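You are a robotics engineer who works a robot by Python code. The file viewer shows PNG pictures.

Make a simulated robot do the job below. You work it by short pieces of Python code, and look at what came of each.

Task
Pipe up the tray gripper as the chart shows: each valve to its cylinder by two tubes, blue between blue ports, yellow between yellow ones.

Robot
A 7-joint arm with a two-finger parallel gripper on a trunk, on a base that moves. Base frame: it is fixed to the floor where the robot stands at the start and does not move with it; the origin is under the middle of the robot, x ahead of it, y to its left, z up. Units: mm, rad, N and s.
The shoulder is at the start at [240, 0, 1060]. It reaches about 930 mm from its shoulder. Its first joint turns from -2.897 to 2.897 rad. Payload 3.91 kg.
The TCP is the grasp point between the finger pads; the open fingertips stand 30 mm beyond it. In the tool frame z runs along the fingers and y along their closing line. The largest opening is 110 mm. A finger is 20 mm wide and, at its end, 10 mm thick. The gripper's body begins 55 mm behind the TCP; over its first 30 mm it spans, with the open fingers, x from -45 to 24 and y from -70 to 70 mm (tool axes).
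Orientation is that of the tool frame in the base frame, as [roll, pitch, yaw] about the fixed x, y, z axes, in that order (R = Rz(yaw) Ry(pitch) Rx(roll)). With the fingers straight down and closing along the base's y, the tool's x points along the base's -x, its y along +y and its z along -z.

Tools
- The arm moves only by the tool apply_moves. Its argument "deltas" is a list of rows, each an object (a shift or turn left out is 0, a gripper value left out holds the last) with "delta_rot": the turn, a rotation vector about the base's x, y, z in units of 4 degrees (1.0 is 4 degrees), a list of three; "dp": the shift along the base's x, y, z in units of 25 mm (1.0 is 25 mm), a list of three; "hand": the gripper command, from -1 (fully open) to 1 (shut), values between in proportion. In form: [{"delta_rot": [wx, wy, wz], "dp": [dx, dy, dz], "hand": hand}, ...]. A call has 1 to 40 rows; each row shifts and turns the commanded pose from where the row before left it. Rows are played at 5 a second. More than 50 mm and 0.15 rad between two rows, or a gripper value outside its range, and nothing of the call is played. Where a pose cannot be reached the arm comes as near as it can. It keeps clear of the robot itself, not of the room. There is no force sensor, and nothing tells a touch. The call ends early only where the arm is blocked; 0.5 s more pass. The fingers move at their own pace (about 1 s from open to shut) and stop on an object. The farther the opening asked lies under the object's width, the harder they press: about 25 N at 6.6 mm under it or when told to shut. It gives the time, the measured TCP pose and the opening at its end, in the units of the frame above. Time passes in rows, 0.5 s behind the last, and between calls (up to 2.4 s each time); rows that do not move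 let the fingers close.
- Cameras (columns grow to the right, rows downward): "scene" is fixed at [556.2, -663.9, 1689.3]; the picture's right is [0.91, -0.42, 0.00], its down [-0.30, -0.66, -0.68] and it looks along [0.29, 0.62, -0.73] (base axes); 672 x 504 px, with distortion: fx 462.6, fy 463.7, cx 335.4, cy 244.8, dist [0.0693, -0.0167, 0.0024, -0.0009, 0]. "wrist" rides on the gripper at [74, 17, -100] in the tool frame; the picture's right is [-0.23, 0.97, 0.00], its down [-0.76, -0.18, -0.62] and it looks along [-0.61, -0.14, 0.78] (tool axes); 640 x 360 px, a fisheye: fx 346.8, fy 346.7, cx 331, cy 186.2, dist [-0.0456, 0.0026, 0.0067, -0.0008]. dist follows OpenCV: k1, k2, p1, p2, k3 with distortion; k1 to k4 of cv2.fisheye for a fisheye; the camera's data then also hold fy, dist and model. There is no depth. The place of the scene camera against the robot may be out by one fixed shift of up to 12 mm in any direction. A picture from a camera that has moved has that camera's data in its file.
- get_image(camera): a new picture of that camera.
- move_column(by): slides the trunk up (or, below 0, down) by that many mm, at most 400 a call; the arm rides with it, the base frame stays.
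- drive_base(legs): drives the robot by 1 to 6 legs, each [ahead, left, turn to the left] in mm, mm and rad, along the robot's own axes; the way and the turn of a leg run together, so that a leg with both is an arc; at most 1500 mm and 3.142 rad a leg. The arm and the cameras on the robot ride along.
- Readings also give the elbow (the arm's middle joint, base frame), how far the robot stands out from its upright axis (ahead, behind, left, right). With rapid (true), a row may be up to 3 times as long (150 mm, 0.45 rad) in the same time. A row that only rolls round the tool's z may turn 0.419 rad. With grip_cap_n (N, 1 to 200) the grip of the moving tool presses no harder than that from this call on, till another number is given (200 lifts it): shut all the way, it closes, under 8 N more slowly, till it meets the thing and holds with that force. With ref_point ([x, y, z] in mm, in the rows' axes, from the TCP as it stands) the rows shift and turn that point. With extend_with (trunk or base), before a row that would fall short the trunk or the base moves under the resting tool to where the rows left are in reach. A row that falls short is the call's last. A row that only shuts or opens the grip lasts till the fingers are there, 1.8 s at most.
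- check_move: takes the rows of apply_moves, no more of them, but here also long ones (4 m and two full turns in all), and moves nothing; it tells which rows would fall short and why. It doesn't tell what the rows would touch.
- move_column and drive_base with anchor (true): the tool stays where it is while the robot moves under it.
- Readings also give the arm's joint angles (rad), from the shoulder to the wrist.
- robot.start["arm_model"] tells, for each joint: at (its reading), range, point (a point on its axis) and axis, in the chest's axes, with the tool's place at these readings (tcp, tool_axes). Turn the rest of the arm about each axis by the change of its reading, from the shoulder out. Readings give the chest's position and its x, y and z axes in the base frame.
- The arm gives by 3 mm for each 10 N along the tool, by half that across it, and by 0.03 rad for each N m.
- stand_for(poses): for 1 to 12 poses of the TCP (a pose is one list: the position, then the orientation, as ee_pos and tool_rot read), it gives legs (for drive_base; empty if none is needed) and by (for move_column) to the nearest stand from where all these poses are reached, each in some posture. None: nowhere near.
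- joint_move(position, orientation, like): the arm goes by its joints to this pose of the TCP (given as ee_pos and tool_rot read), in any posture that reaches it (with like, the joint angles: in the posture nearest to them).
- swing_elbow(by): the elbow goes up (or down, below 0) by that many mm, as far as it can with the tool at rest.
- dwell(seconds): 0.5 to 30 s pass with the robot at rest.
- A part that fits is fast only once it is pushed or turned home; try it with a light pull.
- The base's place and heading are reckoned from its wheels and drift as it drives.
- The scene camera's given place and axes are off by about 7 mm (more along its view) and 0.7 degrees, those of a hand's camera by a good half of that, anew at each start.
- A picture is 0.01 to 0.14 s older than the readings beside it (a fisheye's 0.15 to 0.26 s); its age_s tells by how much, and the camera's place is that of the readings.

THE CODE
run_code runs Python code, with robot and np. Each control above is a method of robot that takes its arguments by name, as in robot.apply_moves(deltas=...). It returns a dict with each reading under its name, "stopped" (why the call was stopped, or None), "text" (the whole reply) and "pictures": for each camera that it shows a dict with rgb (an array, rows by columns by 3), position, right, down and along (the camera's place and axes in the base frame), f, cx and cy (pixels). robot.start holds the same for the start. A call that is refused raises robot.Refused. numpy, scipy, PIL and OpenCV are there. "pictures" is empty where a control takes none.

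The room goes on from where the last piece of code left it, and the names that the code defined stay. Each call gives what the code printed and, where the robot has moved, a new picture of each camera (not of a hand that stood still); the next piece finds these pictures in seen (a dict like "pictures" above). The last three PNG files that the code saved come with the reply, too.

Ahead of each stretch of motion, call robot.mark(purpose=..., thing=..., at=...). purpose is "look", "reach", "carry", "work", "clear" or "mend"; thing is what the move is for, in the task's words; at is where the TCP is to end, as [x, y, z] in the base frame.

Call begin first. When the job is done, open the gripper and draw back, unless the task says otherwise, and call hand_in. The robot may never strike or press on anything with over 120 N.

Request:
begin()

```text
The code runs in /workdir/runs/start0.
time_s: 0.0
ee_pos: [496.3, -249.8, 1198.6]
tool_rot: [3.14, 0.0, -3.141]
finger_gap: 110.0
joint angles: [-0.298, 2.018, 0.925, 1.827, 0.915, 1.998, 1.314]
elbow: [549.7, 64.6, 1233.7]
trunk travel left (down, up): [-575.0, 107.0]
robot x, y, heading: [2.3, -2.6, 0.003]
stands out: [622.0, 340.0, 340.0, 340.0]
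chest position: [139.2, 0.5, 1061.4]
chest axes: [[1.0, 0.0, 0.0], [0.0, 1.0, 0.0], [0.0, 0.0, 1.0]]
at 0 s; pictures: scene, wrist
```

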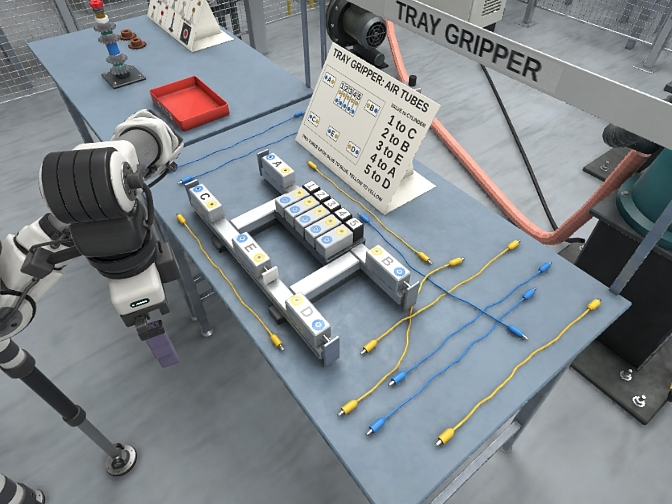

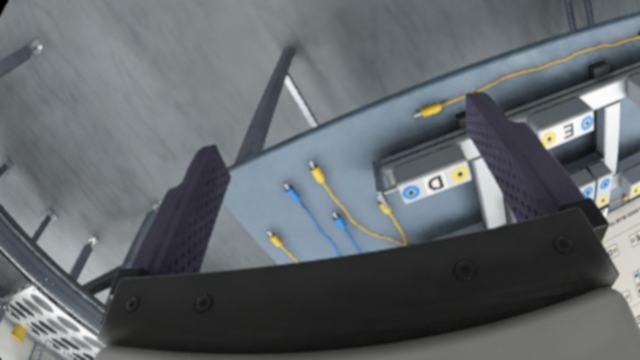

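```python
import cv2
from PIL import Image
s=robot.start
for k,v in s.items():
    if k!='pictures': print(k, v)
for c,p in s['pictures'].items():
    print(c,{k:v for k,v in p.items() if k!='rgb'})
im=s['pictures']['scene']['rgb']
def crop(im,x0,y0,x1,y1,sc,name):
    c=cv2.resize(im[y0:y1,x0:x1],None,fx=sc,fy=sc,interpolation=cv2.INTER_CUBIC)
    Image.fromarray(c).save(name)
crop(im,160,100,440,380,4,'a.png')
crop(im,320,200,620,470,4,'b.png')
crop(im,290,30,450,220,5,'c.png')
```

```text
stopped None
text time_s: 0.0
ee_pos: [496.3, -249.8, 1198.6]
tool_rot: [3.14, 0.0, -3.141]
finger_gap: 110.0
joint angles: [-0.298, 2.018, 0.925, 1.827, 0.915, 1.998, 1.314]
elbow: [549.7, 64.6, 1233.7]
trunk travel left (down, up): [-575.0, 107.0]
robot x, y, heading: [2.3, -2.6, 0.003]
stands out: [622.0, 340.0, 340.0, 340.0]
chest position: [139.2, 0.5, 1061.4]
chest axes: [[1.0, 0.0, 0.0], [0.0, 1.0, 0.0], [0.0, 0.0, 1.0]]
time_s 0.0
ee_pos [496.3, -249.8, 1198.6]
tool_rot [3.14, 0.0, -3.141]
finger_gap 110.0
joint angles [-0.298, 2.018, 0.925, 1.827, 0.915, 1.998, 1.314]
elbow [549.7, 64.6, 1233.7]
trunk travel left (down, up) [-575.0, 107.0]
robot x, y, heading [2.3, -2.6, 0.003]
stands out [622.0, 340.0, 340.0, 340.0]
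chest position [139.2, 0.5, 1061.4]
chest axes [[1.0, 0.0, 0.0], [0.0, 1.0, 0.0], [0.0, 0.0, 1.0]]
arm_model {'at': [-0.29845, 2.01708, 0.92572, 1.82649, 0.91455, 1.99893, 1.31476], 'range': [[-2.86234, 2.86234], [-1.15192, 2.16421], [-2.56563, 2.56563], [0.03491, 2.56563], [-2.86234, 2.86234], [-2.00713, 2.00713], [-3.00197, 3.00197]], 'point': [[100.0, 0.0, 100.0], [100.0, 0.0, 0.0], [193.1, 28.6, 46.6], [409.9, 65.8, 174.5], [412.6, -34.0, 242.0], [356.1, -249.3, 343.7], [356.1, -249.4, 273.7]], 'axis': [[0.0, 0.0, -1.0], [0.294, -0.9558, 0.0], [0.8622, 0.2652, 0.4316], [0.5064, -0.4733, -0.7208], [-0.2308, -0.8798, 0.4155], [0.9672, -0.2538, -0.0002], [-0.0003, -0.0004, -1.0]], 'slides': [False, False, False, False, False, False, False], 'tcp': [356.1, -249.4, 138.7], 'tool_axes': [[-1.0, 0.0006, 0.0003], [0.0006, 1.0, -0.0004], [-0.0003, -0.0004, -1.0]]}
scene {'position': array([ 556.2, -663.9, 1689.3]), 'right': array([ 0.9087, -0.4175,  0.    ]), 'down': array([-0.3043, -0.6621, -0.6848]), 'along': array([ 0.2859,  0.6223, -0.7287]), 'f': 462.6, 'cx': 335.4, 'cy': 244.8, 'fy': 463.7, 'dist': array([ 0.0693, -0.0167,  0.0024, -0.0009,  0.    ]), 'model': 'radial', 'age_s': 0.028}
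wrist {'position': array([ 423.5, -233.3, 1299.7]), 'right': array([ 2.273e-01,  9.738e-01, -4.000e-04]), 'down': array([ 0.7614, -0.1775,  0.6235]), 'along': array([ 0.6071, -0.142 , -0.7819]), 'f': 346.8, 'cx': 331.0, 'cy': 186.2, 'fy': 346.7, 'dist': array([-0.0456,  0.0026,  0.0067, -0.0008]), 'model': 'fisheye', 'age_s': 0.176}
at 0 s; pictures: a.png, b.png, c.png
```

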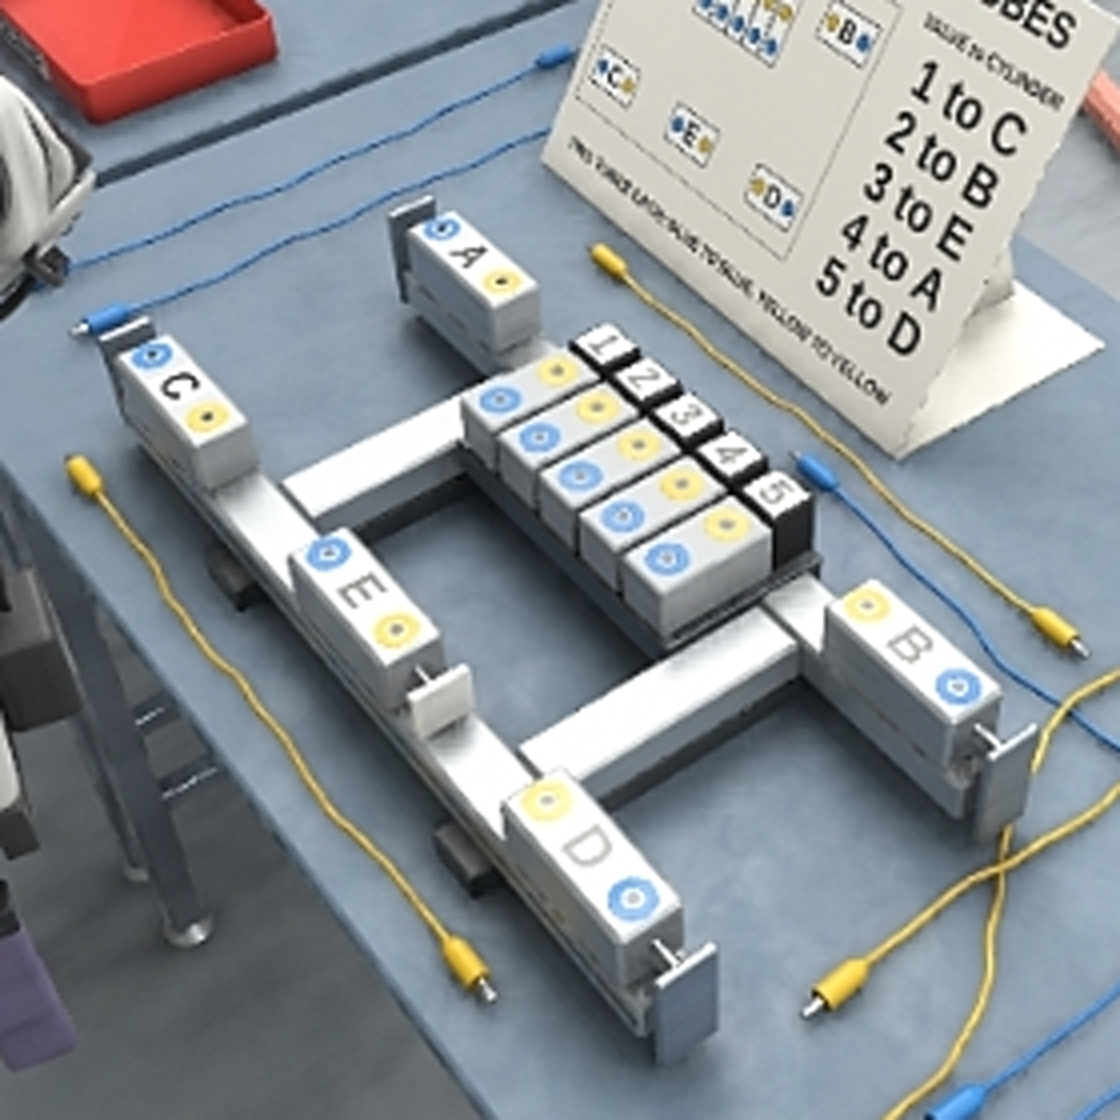

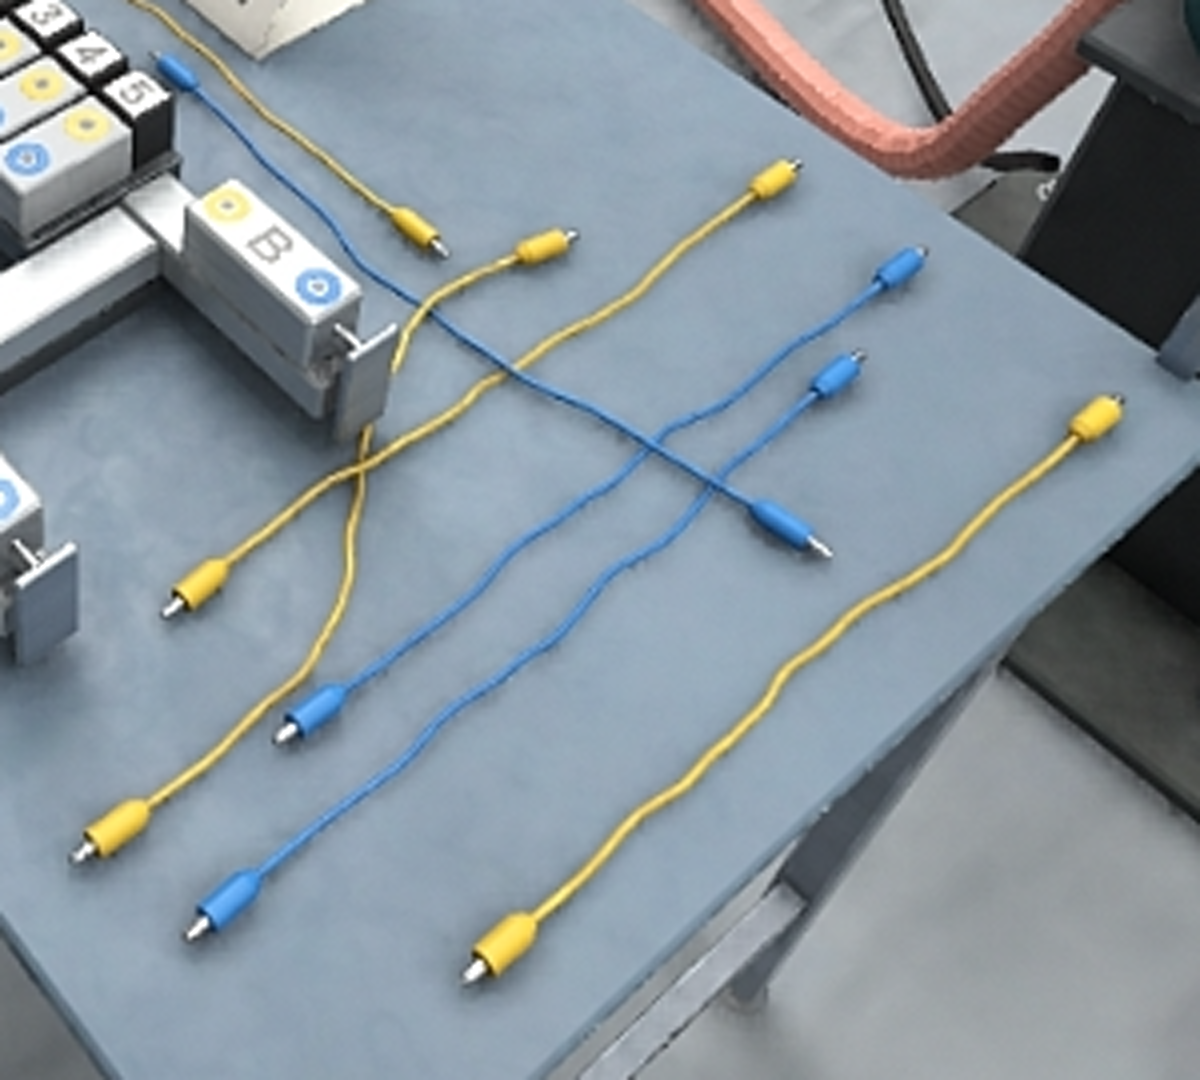

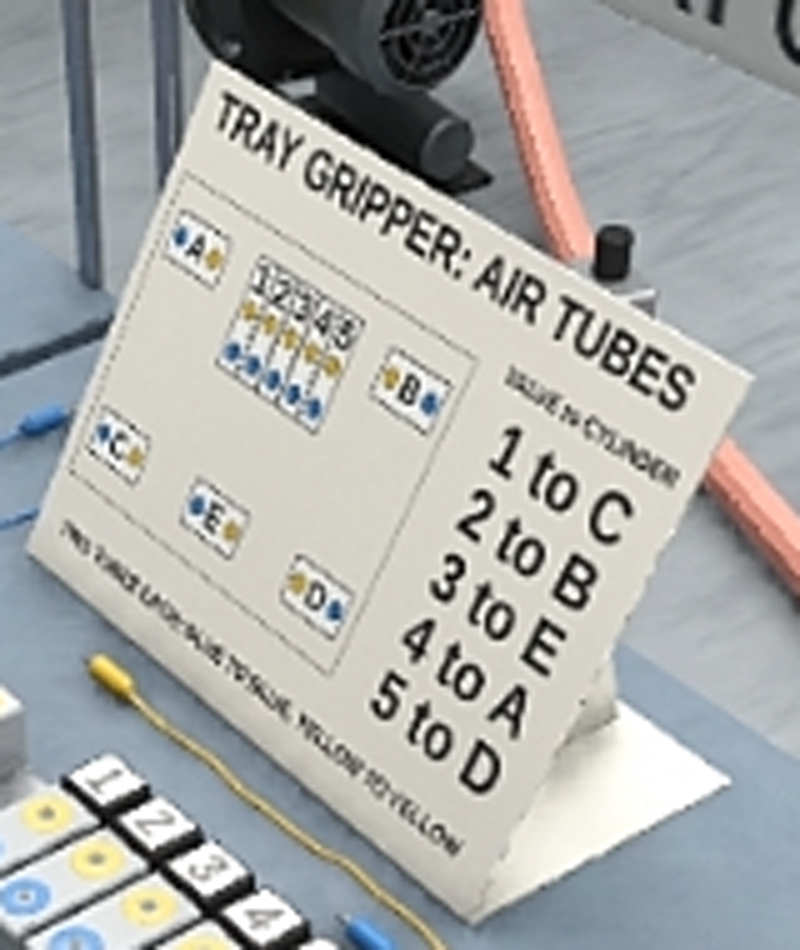

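```python
from scipy.spatial.transform import Rotation as Rot
np.set_printoptions(precision=2,suppress=True,linewidth=150)
def Kof(p): return np.array([[p['f'],0,p['cx']],[0,p['fy'],p['cy']],[0,0,1.]])
def Rof(p):
    R=np.stack([p['right'],p['down'],p['along']],1).astype(float)
    U,_,Vt=np.linalg.svd(R); return U@Vt
def ray(p,uv):
    uv=np.array(uv,float).reshape(-1,1,2)
    if p['model']=='fisheye': n=cv2.fisheye.undistortPoints(uv,Kof(p),np.array(p['dist'],float))
    else: n=cv2.undistortPoints(uv,Kof(p),np.array(p['dist'],float))
    n=n.reshape(-1,2); d=np.c_[n,np.ones(len(n))]@Rof(p).T
    d/=np.linalg.norm(d,axis=1,keepdims=True)
    return d[0] if len(d)==1 else d
def proj(p,X):
    X=np.array(X,float).reshape(-1,3); c=(X-p['position'])@Rof(p)
    if p['model']=='fisheye':
        r=np.hypot(c[:,0],c[:,1]); th=np.arctan2(r,c[:,2]); k=p['dist']
        td=th*(1+k[0]*th**2+k[1]*th**4+k[2]*th**6+k[3]*th**8)
        uv=np.c_[p['f']*td*c[:,0]/r+p['cx'],p['fy']*td*c[:,1]/r+p['cy']]
    else:
        uv=cv2.projectPoints(c,np.zeros(3),np.zeros(3),Kof(p),np.array(p['dist'],float))[0].reshape(-1,2)
    return uv[0] if len(uv)==1 else uv
def onz(p,uv,z):
    d=np.atleast_2d(ray(p,uv)); t=(z-p['position'][2])/d[:,2]
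    o=p['position']+d*t[:,None]
    return o[0] if len(o)==1 else o
def tri(obs):
    A=np.zeros((3,3));b=np.zeros(3)
    for p,uv in obs:
        d=ray(p,uv);M=np.eye(3)-np.outer(d,d);A+=M;b+=M@p['position']
    X=np.linalg.solve(A,b)
    return X,[np.round(proj(p,X)-np.array(uv),1) for p,uv in obs]
S0=s['pictures']['scene'];W0=s['pictures']['wrist']
crop(W0['rgb'],220,60,640,300,3,'a.png')
# average several scene frames to reduce grain
fr=[robot.get_image(camera='scene')['pictures']['scene']['rgb'].astype(float) for i in range(4)]
Savg=np.mean(fr,0).astype(np.uint8)
crop(Savg,160,90,340,230,6,'b.png')
```

```text
at 0 s; pictures: a.png, b.png
```

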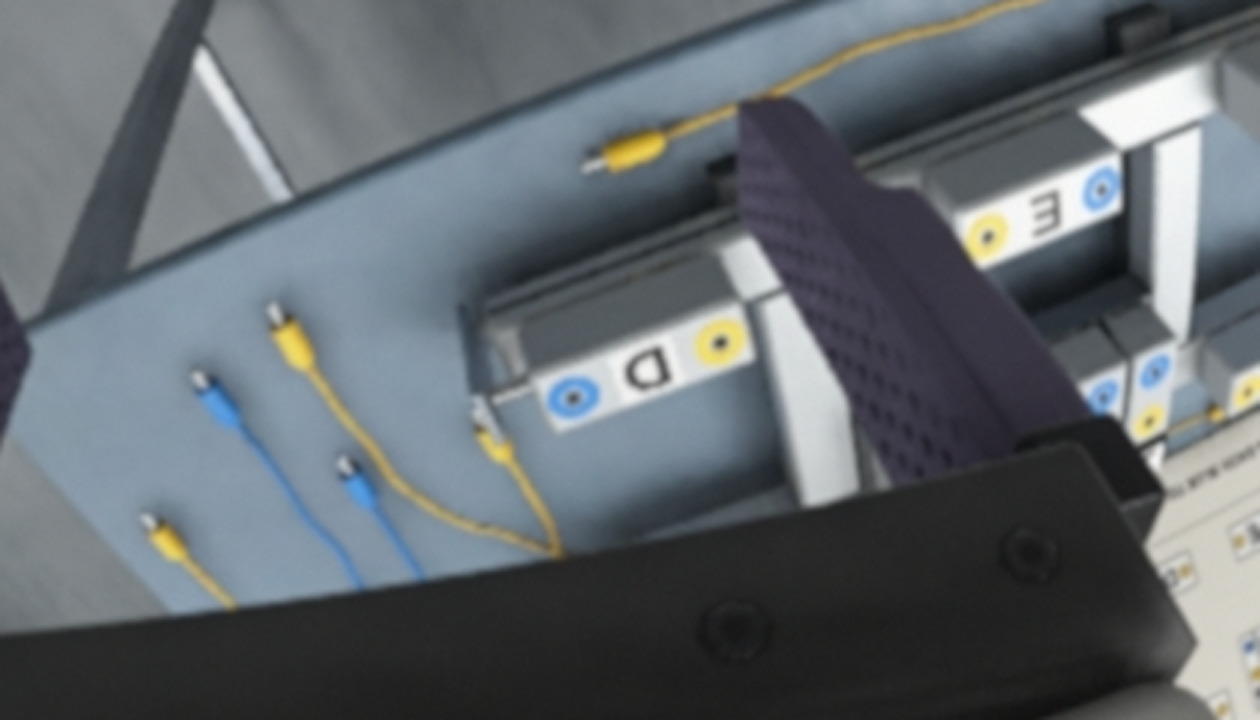

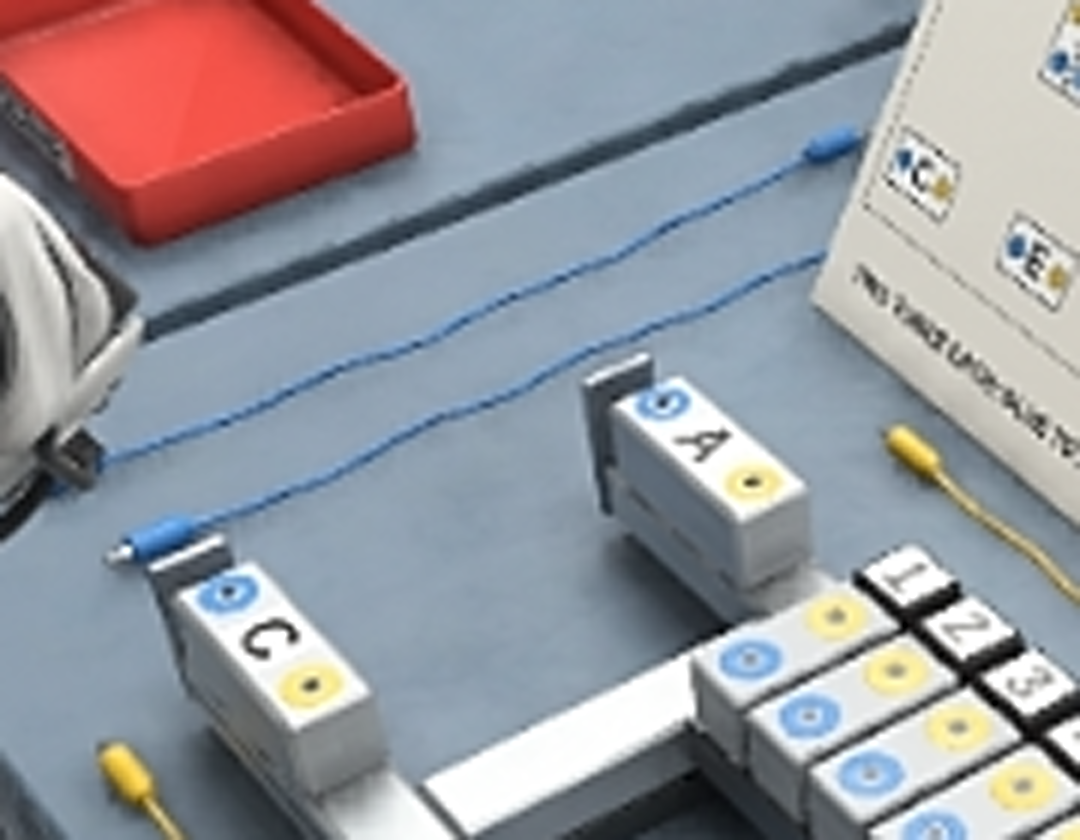

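```python
def c2p(x,y,x0,y0,sc): return ((x+.5)/sc-.5+x0,(y+.5)/sc-.5+y0)
A=lambda x,y:c2p(x,y,160,100,4)
B=lambda x,y:c2p(x,y,320,200,4)
Wc=lambda x,y:c2p(x,y,220,60,3)
pairs={'Db':(A(632,898),Wc(573,398)),'Dy':(A(547,800),Wc(720,343)),'Ey':(A(397,630),Wc(987,237)),'Eb':(A(327,553),Wc(1101,189)),
'1b':(A(500,400),Wc(1155,371)),'1y':(A(557,372),Wc(1149,422)),'2b':(A(540,437),Wc(1104,397)),
'pY1':(A(465,963),Wc(635,151)),'pY2':(B(118,828),Wc(294,346)),'pB':(B(229,900),Wc(219,408)),'pB2':(B(316,710),Wc(358,490)),'pY3':(B(505,943),Wc(168,544))}
for k,(a,b) in pairs.items(): print(k,*tri([(S0,a),(W0,b)]))
```

```text
Db [ 734.17 -196.58  941.52] [array([ 0.3, -1.4]), array([-1.5, -1.2])]
Dy [ 717.96 -126.05  941.79] [array([ 0.2, -1.3]), array([-1.5, -1.1])]
Ey [684.98  12.75 942.91] [array([-0.1, -1.2]), array([-1.5, -0.9])]
Eb [666.79  80.89 945.87] [array([-0.2, -1. ]), array([-1.3, -0.6])]
1b [799.54 162.78 944.4 ] [array([-0.2, -0.7]), array([-0.8, -0.3])]
1y [840.05 171.12 946.04] [array([-0.2, -0.7]), array([-0.8, -0.3])]
2b [810.06 123.31 943.65] [array([-0.2, -0.9]), array([-1.1, -0.5])]
pY1 [ 661.66 -141.3   853.22] [array([ 0.5, -1.6]), array([-1.7, -1.5])]
pY2 [ 738.57 -331.51  854.44] [array([ 0.7, -1.9]), array([-1.6, -1.5])]
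pB [ 769.17 -382.66  856.64] [array([ 0.7, -1.9]), array([-1.5, -1.4])]
pB2 [ 849.84 -320.37  856.98] [array([ 0.4, -1.4]), array([-1.1, -1. ])]
pY3 [ 871.25 -448.96  855.85] [array([ 0.6, -1.9]), array([-1.3, -1.1])]
at 0 s; pictures: none, as the robot has not moved
```

```python
portsS={'Ab':A(441,229),'Ay':A(501,281),'Cb':A(151,355),'Cy':A(207,416),'Eb':A(327,553),'Ey':A(397,630),'Dy':A(547,800),'Db':A(632,898),'By':A(867,605),'Bb':A(958,686),
'1b':A(500,400),'1y':A(557,372),'2b':A(540,437),'2y':A(597,407),'3b':A(580,476),'3y':A(638,445),'4b':A(622,516),'4y':A(682,484),'5b':A(667,558),'5y':A(727,525)}
P0={k:onz(S0,v,943) for k,v in portsS.items()}
for k,v in P0.items(): print(k,v)
from PIL import ImageDraw
def ortho(p,img,z,x0,x1,y0,y1,res=1.0,grid=50):
    # picture: up = +x, left = +y
    xs=np.arange(x1,x0,-res);ys=np.arange(y1,y0,-res)
    X,Y=np.meshgrid(xs,ys,indexing='ij')
    uv=proj(p,np.c_[X.ravel(),Y.ravel(),np.full(X.size,z)]).reshape(*X.shape,2).astype(np.float32)
    o=cv2.remap(img,uv[...,0],uv[...,1],cv2.INTER_CUBIC)
    I=Image.fromarray(o);d=ImageDraw.Draw(I)
    if grid:
        for x in np.arange(np.ceil(x0/grid)*grid,x1,grid):
            r=(x1-x)/res; d.line([(0,r),(8,r)],fill=(255,0,0)); d.text((10,r-5),str(int(x)),fill=(255,0,0))
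            for y in np.arange(np.ceil(y0/grid)*grid,y1,grid):
                c=(y1-y)/res; d.ellipse([c-1,r-1,c+1,r+1],fill=(255,0,0))
        for y in np.arange(np.ceil(y0/grid)*grid,y1,grid):
            c=(y1-y)/res; d.line([(c,0),(c,8)],fill=(255,0,0)); d.text((c-10,10),str(int(y)),fill=(255,0,0))
    return I
ortho(S0,Savg,855,500,1400,-600,700,1.0).save('a.png')
```

```text
Ab [824.25 340.62 943.  ]
Ay [841.08 271.23 943.  ]
Cb [618.11 290.89 943.  ]
Cy [635.06 221.05 943.  ]
Eb [666.71  80.7  943.  ]
Ey [684.03   9.31 943.  ]
Dy [ 716.21 -129.76  943.  ]
Db [ 732.08 -200.13  943.  ]
By [922.82 -80.48 943.  ]
Bb [ 939.  -151.1  943. ]
1b [799.62 161.87 943.  ]
1y [840.73 171.73 943.  ]
2b [809.64 120.71 943.  ]
2y [850.78 131.4  943.  ]
3b [818.64  79.57 943.  ]
3y [859.97  89.91 943.  ]
4b [828.01  38.86 943.  ]
4y [870.03  48.57 943.  ]
5b [837.91  -2.33 943.  ]
5y [879.52   7.21 943.  ]
at 0 s; pictures: a.png
```

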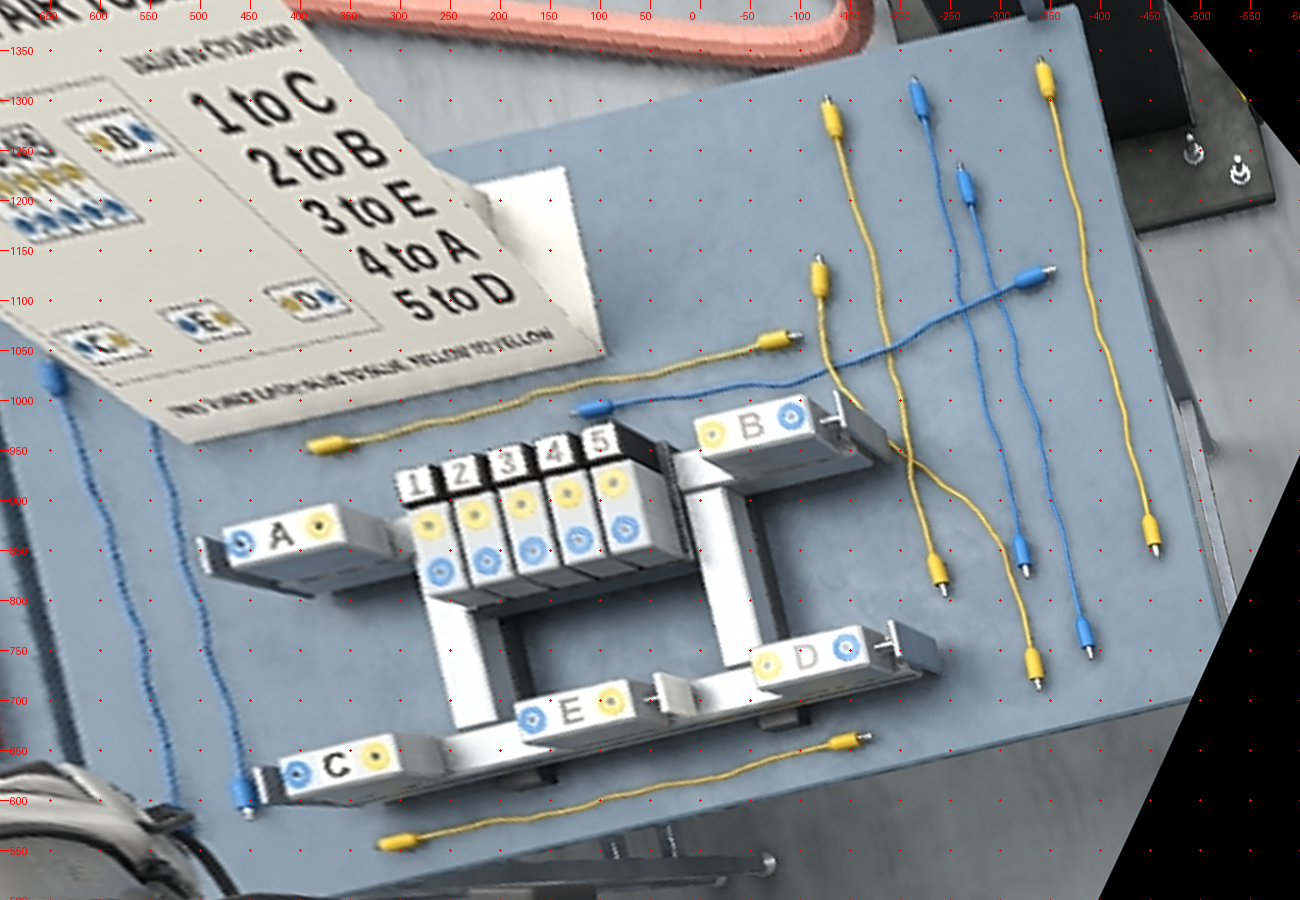

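```python
def pose(r): return np.array(r['ee_pos'],float),Rot.from_euler('xyz',r['tool_rot']).as_matrix()
p,R=pose(s)
print('cam in tool',R.T@(W0['position']-p)); print(R.T@Rof(W0))
def draw(pic,pts,name,box,sc,img=None,col=(255,0,0),lines=None):
    img=pic['rgb'] if img is None else img
    x0,y0,x1,y1=box
    c=cv2.resize(img[y0:y1,x0:x1],None,fx=sc,fy=sc,interpolation=cv2.INTER_CUBIC)
    I=Image.fromarray(c);d=ImageDraw.Draw(I)
    f=lambda uv:((uv[0]-x0+.5)*sc-.5,(uv[1]-y0+.5)*sc-.5)
    if len(pts):
        for uv in np.atleast_2d(proj(pic,pts)):
            x,y=f(uv); d.ellipse([x-2,y-2,x+2,y+2],fill=col)
    for L in (lines or []):
        d.line([f(uv) for uv in proj(pic,L)],fill=col)
    I.save(name)
pts=[p+R@np.array([x,y,z]) for x in(-10,10) for y in(-55,55) for z in(30,15,0,-20,-40,-55)]
g=(255*(W0['rgb']/255.)**0.6).astype(np.uint8)
draw(W0,pts,'a.png',(0,0,640,360),2,img=g)
draw(S0,pts+[p+R@np.array([74,17,-100]),p+R@np.array([0,0,-205])]+[p+R@np.array([x,y,z]) for x in(-45,24) for y in(-70,70) for z in(-55,-85)],'b.png',(20,100,220,400),4,img=(255*(Savg/255.)**0.7).astype(np.uint8))
```

```text
cam in tool [  72.79   16.7  -101.07]
[[-0.23 -0.76 -0.61]
 [ 0.97 -0.18 -0.14]
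 [ 0.   -0.62  0.78]]
at 0 s; pictures: a.png, b.png
```

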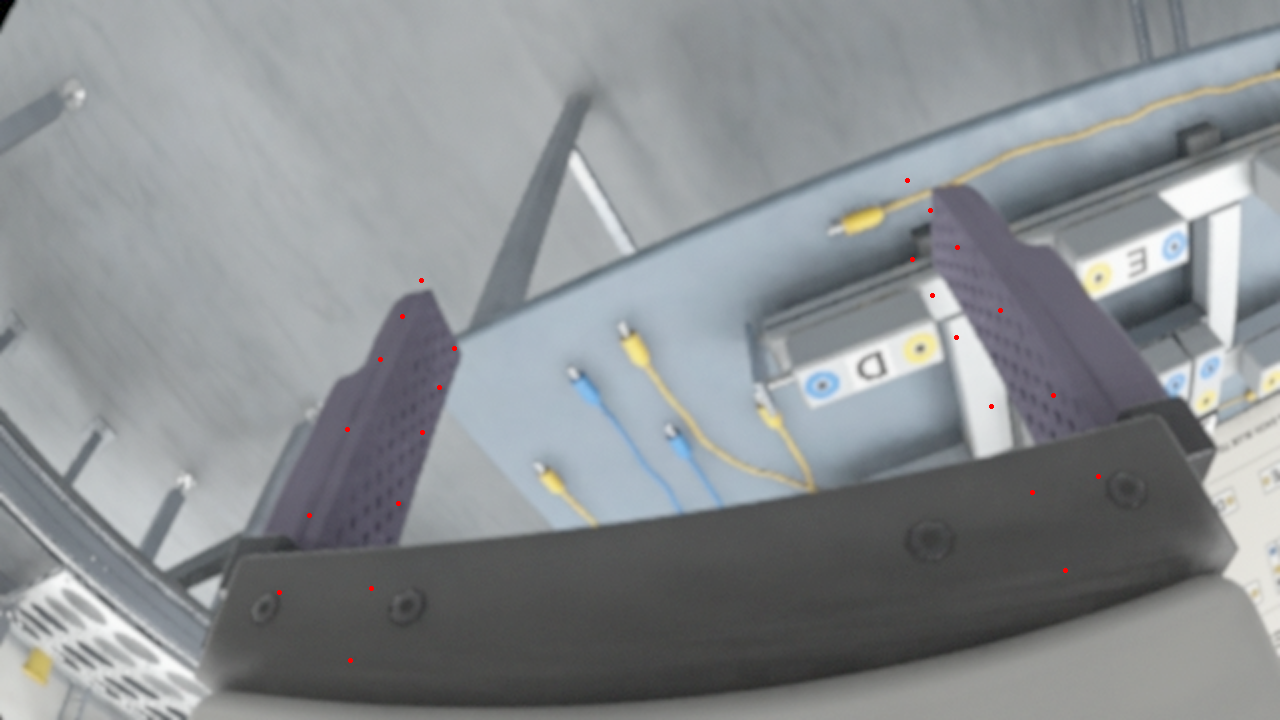

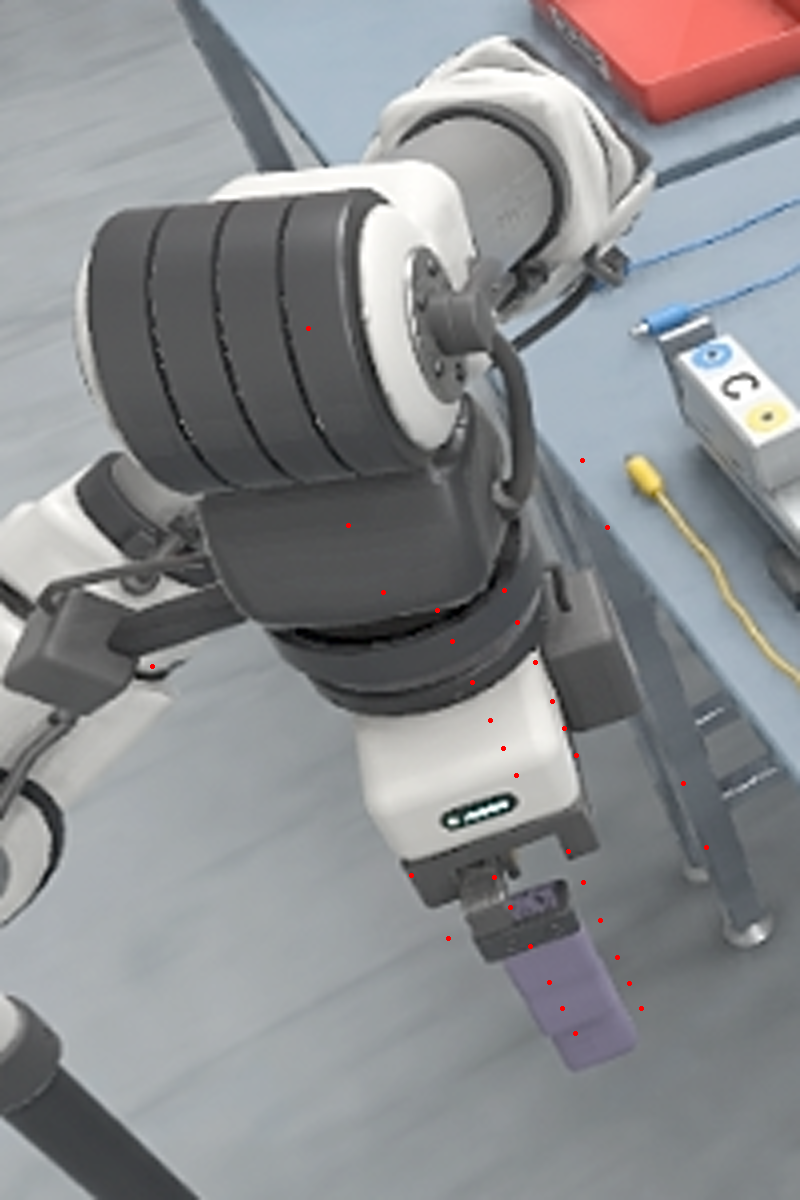

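```python
AM=s['arm_model']; q0=np.array(AM['at']); qr=np.array(AM['range']); PT=np.array(AM['point']); AX=np.array(AM['axis']); AX/=np.linalg.norm(AX,axis=1,keepdims=True)
TCP0=np.array(AM['tcp']); TA0=np.array(AM['tool_axes']).T
def rodr(a,t):
    K=np.array([[0,-a[2],a[1]],[a[2],0,-a[0]],[-a[1],a[0],0]]); return np.eye(3)+np.sin(t)*K+(1-np.cos(t))*K@K
def fk(q,full=False):
    Rr=np.eye(3);t=np.zeros(3);ps=[];ax=[]
    for i in range(7):
        ps.append(Rr@PT[i]+t);ax.append(Rr@AX[i])
        Ri=rodr(AX[i],q[i]-q0[i]); t=Rr@(PT[i]-Ri@PT[i])+t; Rr=Rr@Ri
    P=Rr@TCP0+t;Rt=Rr@TA0
    return (P,Rt,np.array(ps),np.array(ax)) if full else (P,Rt)
print(fk(np.zeros(7),True))
def Rz(a): return rodr([0,0,1],a)
def ik(Pc,Rc,q,it=60,center=0.0):
    q=np.array(q,float)
    for k in range(it):
        P,Rt,ps,ax=fk(q,True)
        e=np.r_[(Pc-P)/300,Rot.from_matrix(Rc@Rt.T).as_rotvec()]
        J=np.r_[np.cross(ax,P-ps).T/300,ax.T]
        if np.linalg.norm(e)<1e-4 and center==0: break
        n=np.linalg.norm(e); 
        if n>0.4: e=e*0.4/n
        Jp=J.T@np.linalg.inv(J@J.T+1e-3*np.eye(6))
        dq=Jp@e
        if center and k<it-8:
            m=(q-qr.mean(1))/(qr[:,1]-qr[:,0])*2
            dq+=(np.eye(7)-Jp@J)@(-center*m**5)
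        q=np.clip(q+dq,qr[:,0],qr[:,1])
    P,Rt=fk(q)
    return q,np.linalg.norm(Pc-P)+300*np.linalg.norm(Rot.from_matrix(Rc@Rt.T).as_rotvec())
Z=np.array([0,0,1.])
def hv(deg): return np.array([np.cos(np.radians(deg)),np.sin(np.radians(deg)),0])
def Rpick(adeg,al):
    a=hv(adeg);al=np.radians(al);z=np.sin(al)*a-np.cos(al)*Z;x=np.cos(al)*a+np.sin(al)*Z
    return np.stack([x,np.cross(z,x),z],1)
def Rins(ddeg,al):
    d=hv(ddeg);b=np.radians(90-al);z=-d*np.sin(b)-Z*np.cos(b);x=d*np.cos(b)-Z*np.sin(b)
    return np.stack([x,np.cross(z,x),z],1)
def eul(R): return [float(v) for v in Rot.from_matrix(R).as_euler('xyz')]
plugs0={'Y1a':(557,305,103),'Y1b':(660,-145,-80),'Y2a':(955,373,97),'Y2b':(1060,-75,-78),'B1a':(992,108,100),'B1b':(1123,-330,-73),
'Y3a':(737,-334,190),'Y3b':(1125,-120,3),'Y4a':(830,-238,193),'Y4b':(1283,-133,15),'B2a':(848,-322,190),'B2b':(1303,-219,14),'B3a':(765,-386,192),'B3b':(1215,-266,14),
'Y5a':(870,-451,192),'Y5b':(1322,-346,14),'B4a':(605,455,190),'B4b':(1050,565,13),'B5a':(570,520,190),'B5b':(1020,647,13)}
for k,(x,y,a) in plugs0.items():
    Rp=Rpick(a,45);Pp=np.array([x,y,856])-Rp[:,2]*20
    r=robot.stand_for(poses=[list(map(float,Pp))+eul(Rp)])
    print(k,r['text'].replace('\n',' | '))
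```

```text
(array([  99.95,    0.03, -924.92]), array([[-1.,  0., -0.],
       [ 0.,  1., -0.],
       [ 0., -0., -1.]]), array([[ 100.  ,    0.  ,  100.  ],
       [ 100.  ,    0.  ,    0.  ],
       [ 100.  ,   -0.04, -107.97],
       [ 135.27,   -0.03, -359.96],
       [  99.98,    0.02, -475.19],
       [  99.98,    0.03, -719.92],
       [  99.92,   -0.01, -789.92]]), array([[ 0.,  0., -1.],
       [-0., -1.,  0.],
       [-0., -0., -1.],
       [-0., -1.,  0.],
       [ 0., -0., -1.],
       [-0., -1.,  0.],
       [-0., -0., -1.]]))
Y1a legs: [] | by: 0.0
Y1b legs: [] | by: 0.0
Y2a legs: [[225.0, 0.0, 0.0]] | by: 0.0
Y2b legs: [[225.0, 0.0, 0.0]] | by: 0.0
B1a legs: [[225.0, 0.0, 0.0]] | by: 0.0
B1b legs: [[300.0, 0.0, 0.0]] | by: 0.0
Y3a legs: [[150.0, -75.0, 0.0]] | by: 0.0
Y3b legs: [[150.0, -75.0, 0.0]] | by: 0.0
Y4a legs: [[225.0, 0.0, 0.0]] | by: 0.0
Y4b legs: [[375.0, 0.0, 0.0]] | by: 0.0
B2a legs: [[225.0, -150.0, 0.0]] | by: 0.0
B2b legs: [[375.0, -75.0, 0.0]] | by: 0.0
B3a legs: [[150.0, -150.0, 0.0]] | by: 0.0
B3b legs: [[300.0, -75.0, 0.0]] | by: 0.0
Y5a legs: [[300.0, -150.0, 0.0]] | by: 0.0
Y5b legs: [[375.0, -225.0, 0.0]] | by: 0.0
B4a legs: [[75.0, 150.0, 0.0]] | by: 0.0
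B4b legs: [[225.0, 150.0, 0.0]] | by: 0.0
B5a legs: [[75.0, 150.0, 0.0]] | by: 0.0
B5b legs: [[225.0, 225.0, 0.0]] | by: 0.0
at 0 s; pictures: scene, wrist
```

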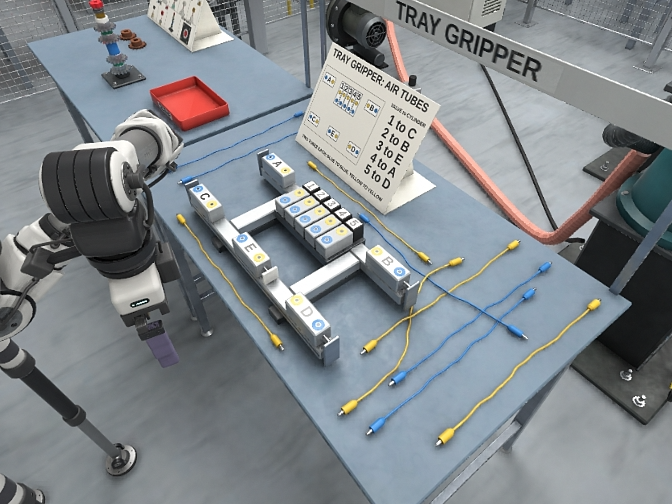

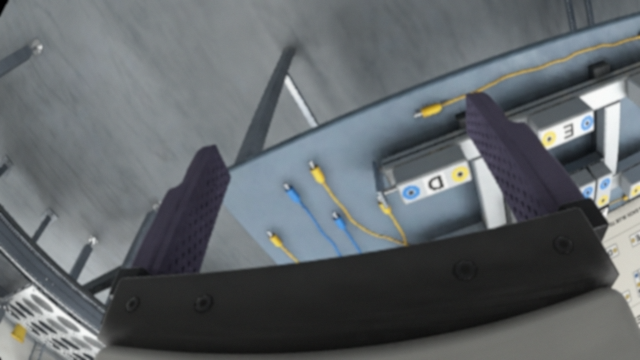

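```python
TH=np.radians(13.3);U=hv(13.3);V=hv(103.3)
def uv_(P): P=np.array(P,float); return np.array([P@U,P@V,P[2]])
def xy_(u,v,z): return u*U+v*V+z*Z
for n,px in {'post foot':(121,460),'leg':(206,333),'leg2':(195,317),'backleg':(507,447),'p2':(62,503),'p3':(10,497)}.items():
    X=onz(S0,px,0);print(n,X,uv_(X))
for n,px in {'FR leg foot':(293,48),'post':(36,47),'p':(94,240),'p2':(53,214)}.items():
    X=onz(W0,px,0);print(n,X,uv_(X))
print(proj(S0,[[340,0,0],[340,340,0],[340,-340,0],[340,0,300],[240,0,1060],[0,0,800],[139,0,1061]]))
I=ortho(S0,Savg,0,-400,1400,-900,1200,2.0,100);I.save('a.png')
crop((255*(Savg/255.)**0.7).astype(np.uint8),0,200,260,504,4,'b.png')
```

```text
post foot [132.15 170.27   0.  ] [167.77 135.3    0.  ]
leg [510.5  544.27  -0.  ] [622.02 412.23  -0.  ]
leg2 [486.93 643.98   0.  ] [622.02 514.69   0.  ]
backleg [1361.44 -352.06    0.  ] [1243.93 -655.82    0.  ]
p2 [-49.99 116.59   0.  ] [-21.83 124.96   0.  ]
p3 [-196.57  208.12    0.  ] [-143.42  247.76    0.  ]
FR leg foot [ 740.41 -457.19    0.  ] [ 615.37 -615.25    0.  ]
post [  228.02 -1706.2      0.  ] [ -170.6 -1712.9     0. ]
p [ 1525.85 -2205.       0.  ] [  977.67 -2496.88     0.  ]
p2 [ 1230.21 -2452.22     0.  ] [  633.09 -2669.45     0.  ]
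[[193.45 480.21]
 [174.01 391.6 ]
 [218.81 600.  ]
 [171.1  445.85]
 [-10.45 299.14]
 [-87.09 428.9 ]
 [-87.57 321.61]]
at 0 s; pictures: a.png, b.png
```

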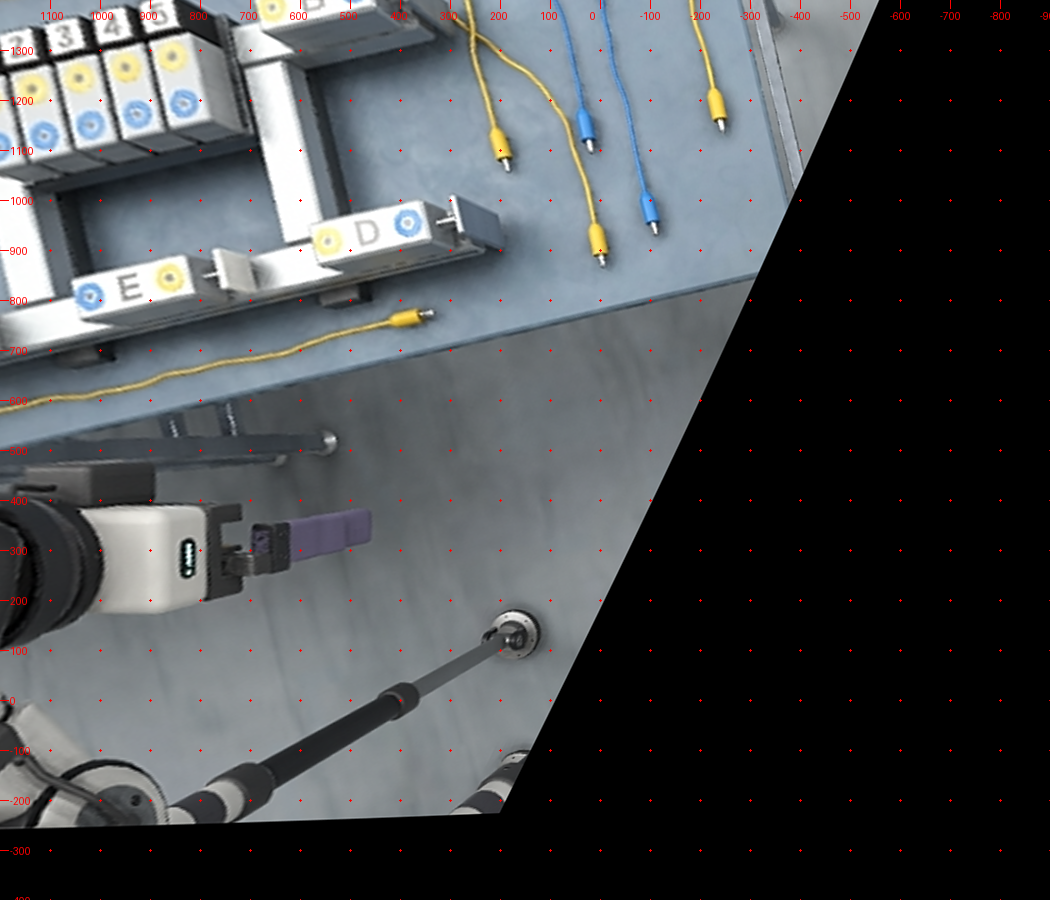

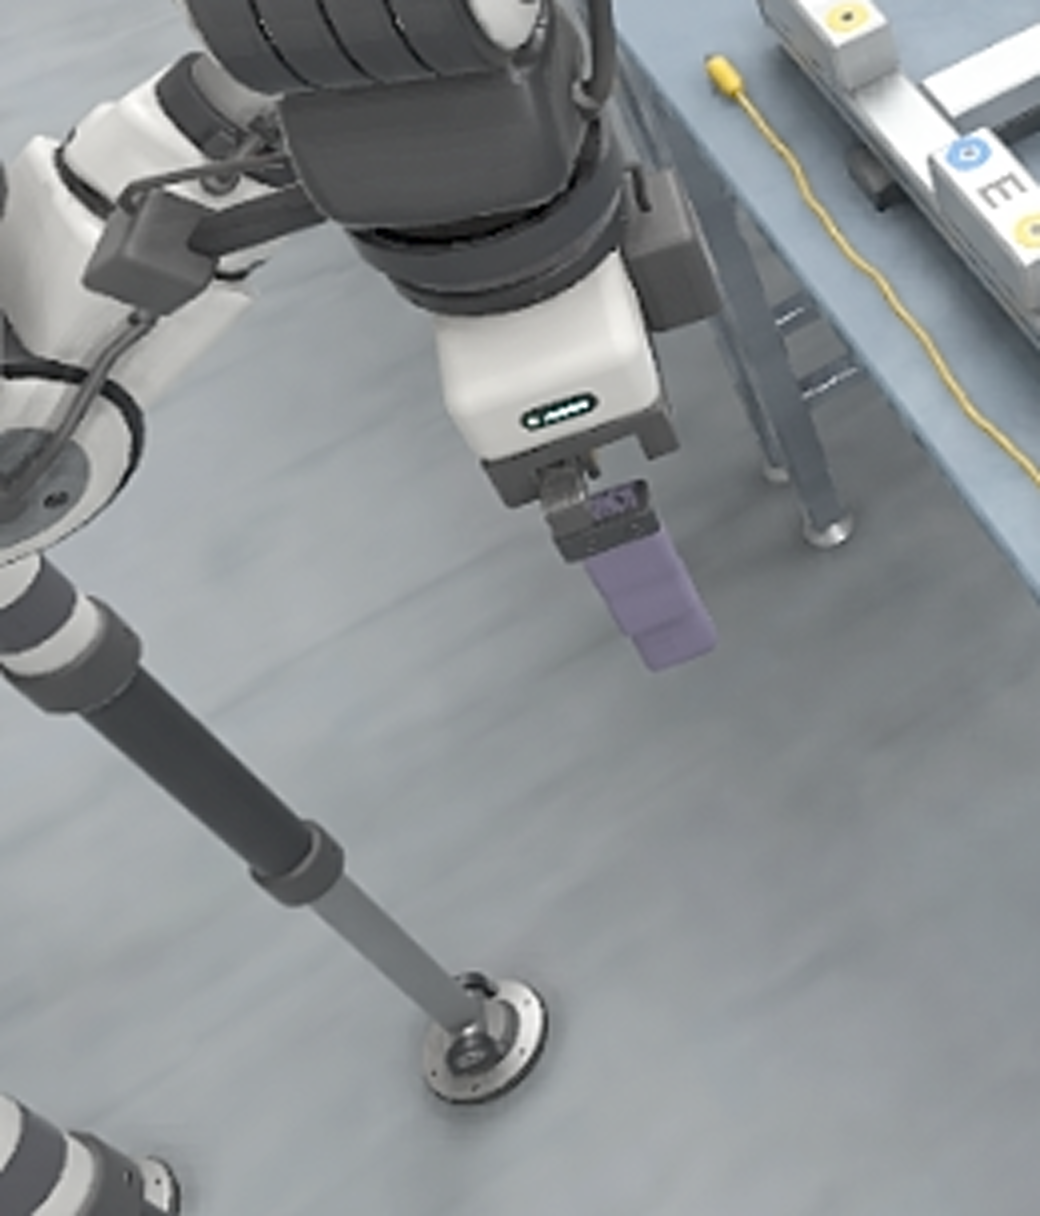

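```python
def Rpt(psi,th):
    # psi: azimuth (deg, table frame) of the camera side; th: + = wrist leans to the camera side
    d=hv(psi+13.3);b=np.radians(th);z=-d*np.sin(b)-Z*np.cos(b);x=d*np.cos(b)-Z*np.sin(b)
    return np.stack([x,np.cross(z,x),z],1)
def chest_of(bu,bv,hd,cz): 
    Rb=Rz(np.radians(hd+13.3)); return xy_(bu,bv,0)+Rb@np.array([137,0,cz]),Rb
def arm_solutions(P,R,C,Rb,n=36):
    Pc=Rb.T@(P-C);Rc=Rb.T@R
    W=Pc-205*Rc[:,2];S=np.array([100,0,0.]);w=W-S;D=np.linalg.norm(w);L=361.7
    if D>2*L-3: return []
    w/=D;e1=np.cross(Z,w);e1/=np.linalg.norm(e1);e2=np.cross(w,e1);out=[]
    off=np.arcsin(35.3/L)
    for ph in np.arange(-180,180,360/n):
        e=np.cos(np.radians(ph))*e1+np.sin(np.radians(ph))*e2   # 0 = left, 90 = up
        h=np.sqrt(L*L-D*D/4);g=np.arctan2(h,D/2)
        up=np.cos(g-off)*w+np.sin(g-off)*e; fo=np.cos(g-off)*w-np.sin(g-off)*e
        q4=2*(g-off)
        q2=np.arccos(-up[2]);q1=-np.arctan2(up[1],up[0])
        R2=rodr([0,0,-1],q1)@rodr([0,-1,0],q2)
        f=R2.T@fo;q3=-np.arctan2(f[1],f[0])
        R4=R2@rodr([0,0,-1],q3)@rodr([0,-1,0],q4)
        t=R4.T@Rc[:,2]
        for sg in(1,-1):
            q6=sg*np.arccos(-t[2]);q5=-np.arctan2(sg*t[1],sg*t[0])
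            R6=R4@rodr([0,0,-1],q5)@rodr([0,-1,0],q6)
            x=R6.T@(-Rc[:,0]);q7=-np.arctan2(x[1],x[0])
            q=np.array([q1,q2,q3,q4,q5,q6,q7])
            m=np.min(np.minimum(q-qr[:,0],qr[:,1]-q))
            out.append((m,ph,sg,q,C+Rb@(S+w*D/2+e*h)))
    return out
C,Rb=np.array(s['chest position']),np.eye(3)
o=[x for x in arm_solutions(p,R,C,Rb,72) if x[0]>0]
for x in o: print(x[1],x[2],x[3],x[4],fk(x[3])[0]+C)
plugs={k:(*uv_([x,y,856])[:2],a-13.3) for k,(x,y,a) in plugs0.items()}
PU={k:uv_(v) for k,v in P0.items()}
def best(P,R,st,sg=1):
    C,Rb=chest_of(*st)
    o=[x for x in arm_solutions(P,R,C,Rb) if x[2]==sg and -60<=x[1]<=90 and x[4][2]>1060]
    if not o: return None
    return max(o,key=lambda x:x[0])
def show(st):
    print('stand',st)
    for k,(u,v,a) in plugs.items():
        R_=Rpt(a,-47);b=best(xy_(u,v,856)-20*R_[:,2],R_,st)
        print(k,None if b is None else (round(b[0],2),b[1],b[3]))
    for k in ['Ab','Cb','Cy','Eb','Ey','Dy','Db','By','Bb','1b','1y','3b','5b','5y']:
        row=[]
        for d in range(0,360,30):
            R_=Rpt(d,43);b=best(xy_(*PU[k][:2],968)-20*R_[:,2],R_,st)
            row.append('  -  ' if b is None or b[0]<0 else '%5.2f'%b[0])
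        print(k,' '.join(row))
show((215,-330,0,1140))
```

```text
stand (215, -330, 0, 1140)
Y1a (np.float64(0.36), np.float64(30.0), array([-1.88,  1.73,  2.17,  1.8 ,  2.5 ,  1.07, -1.97]))
Y1b (np.float64(0.45), np.float64(0.0), array([-1.98,  1.35,  1.98,  2.12,  1.14,  1.3 ,  1.62]))
Y2a (np.float64(0.6), np.float64(20.0), array([-0.88,  1.51,  1.97,  0.77,  2.2 ,  1.18, -1.65]))
Y2b (np.float64(0.71), np.float64(10.0), array([-0.78,  1.46,  1.82,  0.95,  0.66,  1.27,  1.67]))
B1a (np.float64(0.43), np.float64(30.0), array([-0.61,  1.66,  2.14,  1.23,  1.99,  1.54, -2.24]))
B1b (np.float64(0.79), np.float64(0.0), array([-0.41,  1.38,  1.69,  1.1 ,  0.95,  0.88,  1.13]))
Y3a (np.float64(0.53), np.float64(20.0), array([-0.34,  1.61,  2.04,  1.73,  0.8 ,  1.42,  2.07]))
Y3b (np.float64(0.46), np.float64(20.0), array([-0.67,  1.6 ,  2.01,  1.52,  2.4 ,  0.62, -1.26]))
Y4a (np.float64(0.41), np.float64(30.0), array([-0.42,  1.69,  2.14,  1.45,  0.73,  1.59,  2.39]))
Y4b (np.float64(0.65), np.float64(10.0), array([-0.27,  1.45,  1.82,  0.87,  2.21,  0.73, -1.04]))
B2a (np.float64(0.43), np.float64(30.0), array([-0.19,  1.68,  2.14,  1.35,  0.65,  1.57,  2.32]))
B2b (np.float64(0.64), np.float64(10.0), array([-0.08,  1.44,  1.81,  0.76,  2.22,  0.78, -1.09]))
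B3a (np.float64(0.54), np.float64(20.0), array([-0.19,  1.6 ,  2.02,  1.6 ,  0.73,  1.4 ,  2.03]))
B3b (np.float64(0.55), np.float64(20.0), array([-0.15,  1.56,  1.99,  1.17,  2.31,  0.9 , -1.49]))
Y5a (np.float64(0.43), np.float64(30.0), array([0.11, 1.64, 2.14, 1.14, 0.52, 1.54, 2.2 ]))
Y5b (np.float64(0.46), np.float64(0.0), array([ 0.24,  1.38,  1.62,  0.49,  2.34,  0.86, -1.09]))
B4a None
B4b None
B5a None
B5b None
Ab   -     -     -     -    0.25  0.66  0.48  0.35  0.60  0.50  0.37  0.16
Cb  0.18   -     -    0.05  0.33  0.60  0.64  0.09  0.61  0.49  0.34  0.20
Cy  0.14  0.09  0.09  0.21  0.41  0.61  0.55  0.20  0.48  0.45  0.24  0.16
Eb  0.13  0.15  0.24  0.36  0.56  0.56  0.30  0.17  0.14  0.27  0.17  0.11
Ey  0.13  0.21  0.29  0.47  0.61  0.39  0.05   -    0.03  0.13  0.16  0.12
Dy  0.19  0.33  0.46  0.44  0.24  0.02   -     -    0.09  0.14  0.16  0.18
Db  0.29  0.41  0.50  0.31  0.09   -     -    0.00  0.13  0.15  0.18  0.19
By  0.13  0.23  0.40  0.60  0.61  0.05  0.41  0.45  0.25  0.17  0.15  0.13
Bb  0.16  0.27  0.49  0.70  0.44  0.43  0.40  0.34  0.20  0.14  0.12  0.12
1b  0.08  0.03  0.14  0.35  0.58  0.70  0.08  0.55  0.49  0.33  0.22  0.15
1y  0.02   -    0.07  0.33  0.59  0.67  0.08  0.63  0.49  0.34  0.21  0.19
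3b  0.14  0.15  0.24  0.43  0.63  0.51  0.26  0.39  0.40  0.21  0.15  0.13
5b  0.13  0.21  0.33  0.52  0.74  0.31  0.32  0.29  0.30  0.19  0.12  0.13
5y  0.12  0.19  0.32  0.51  0.74  0.29  0.43  0.41  0.31  0.21  0.16  0.14
at 0 s; pictures: none, as the robot has not moved
```

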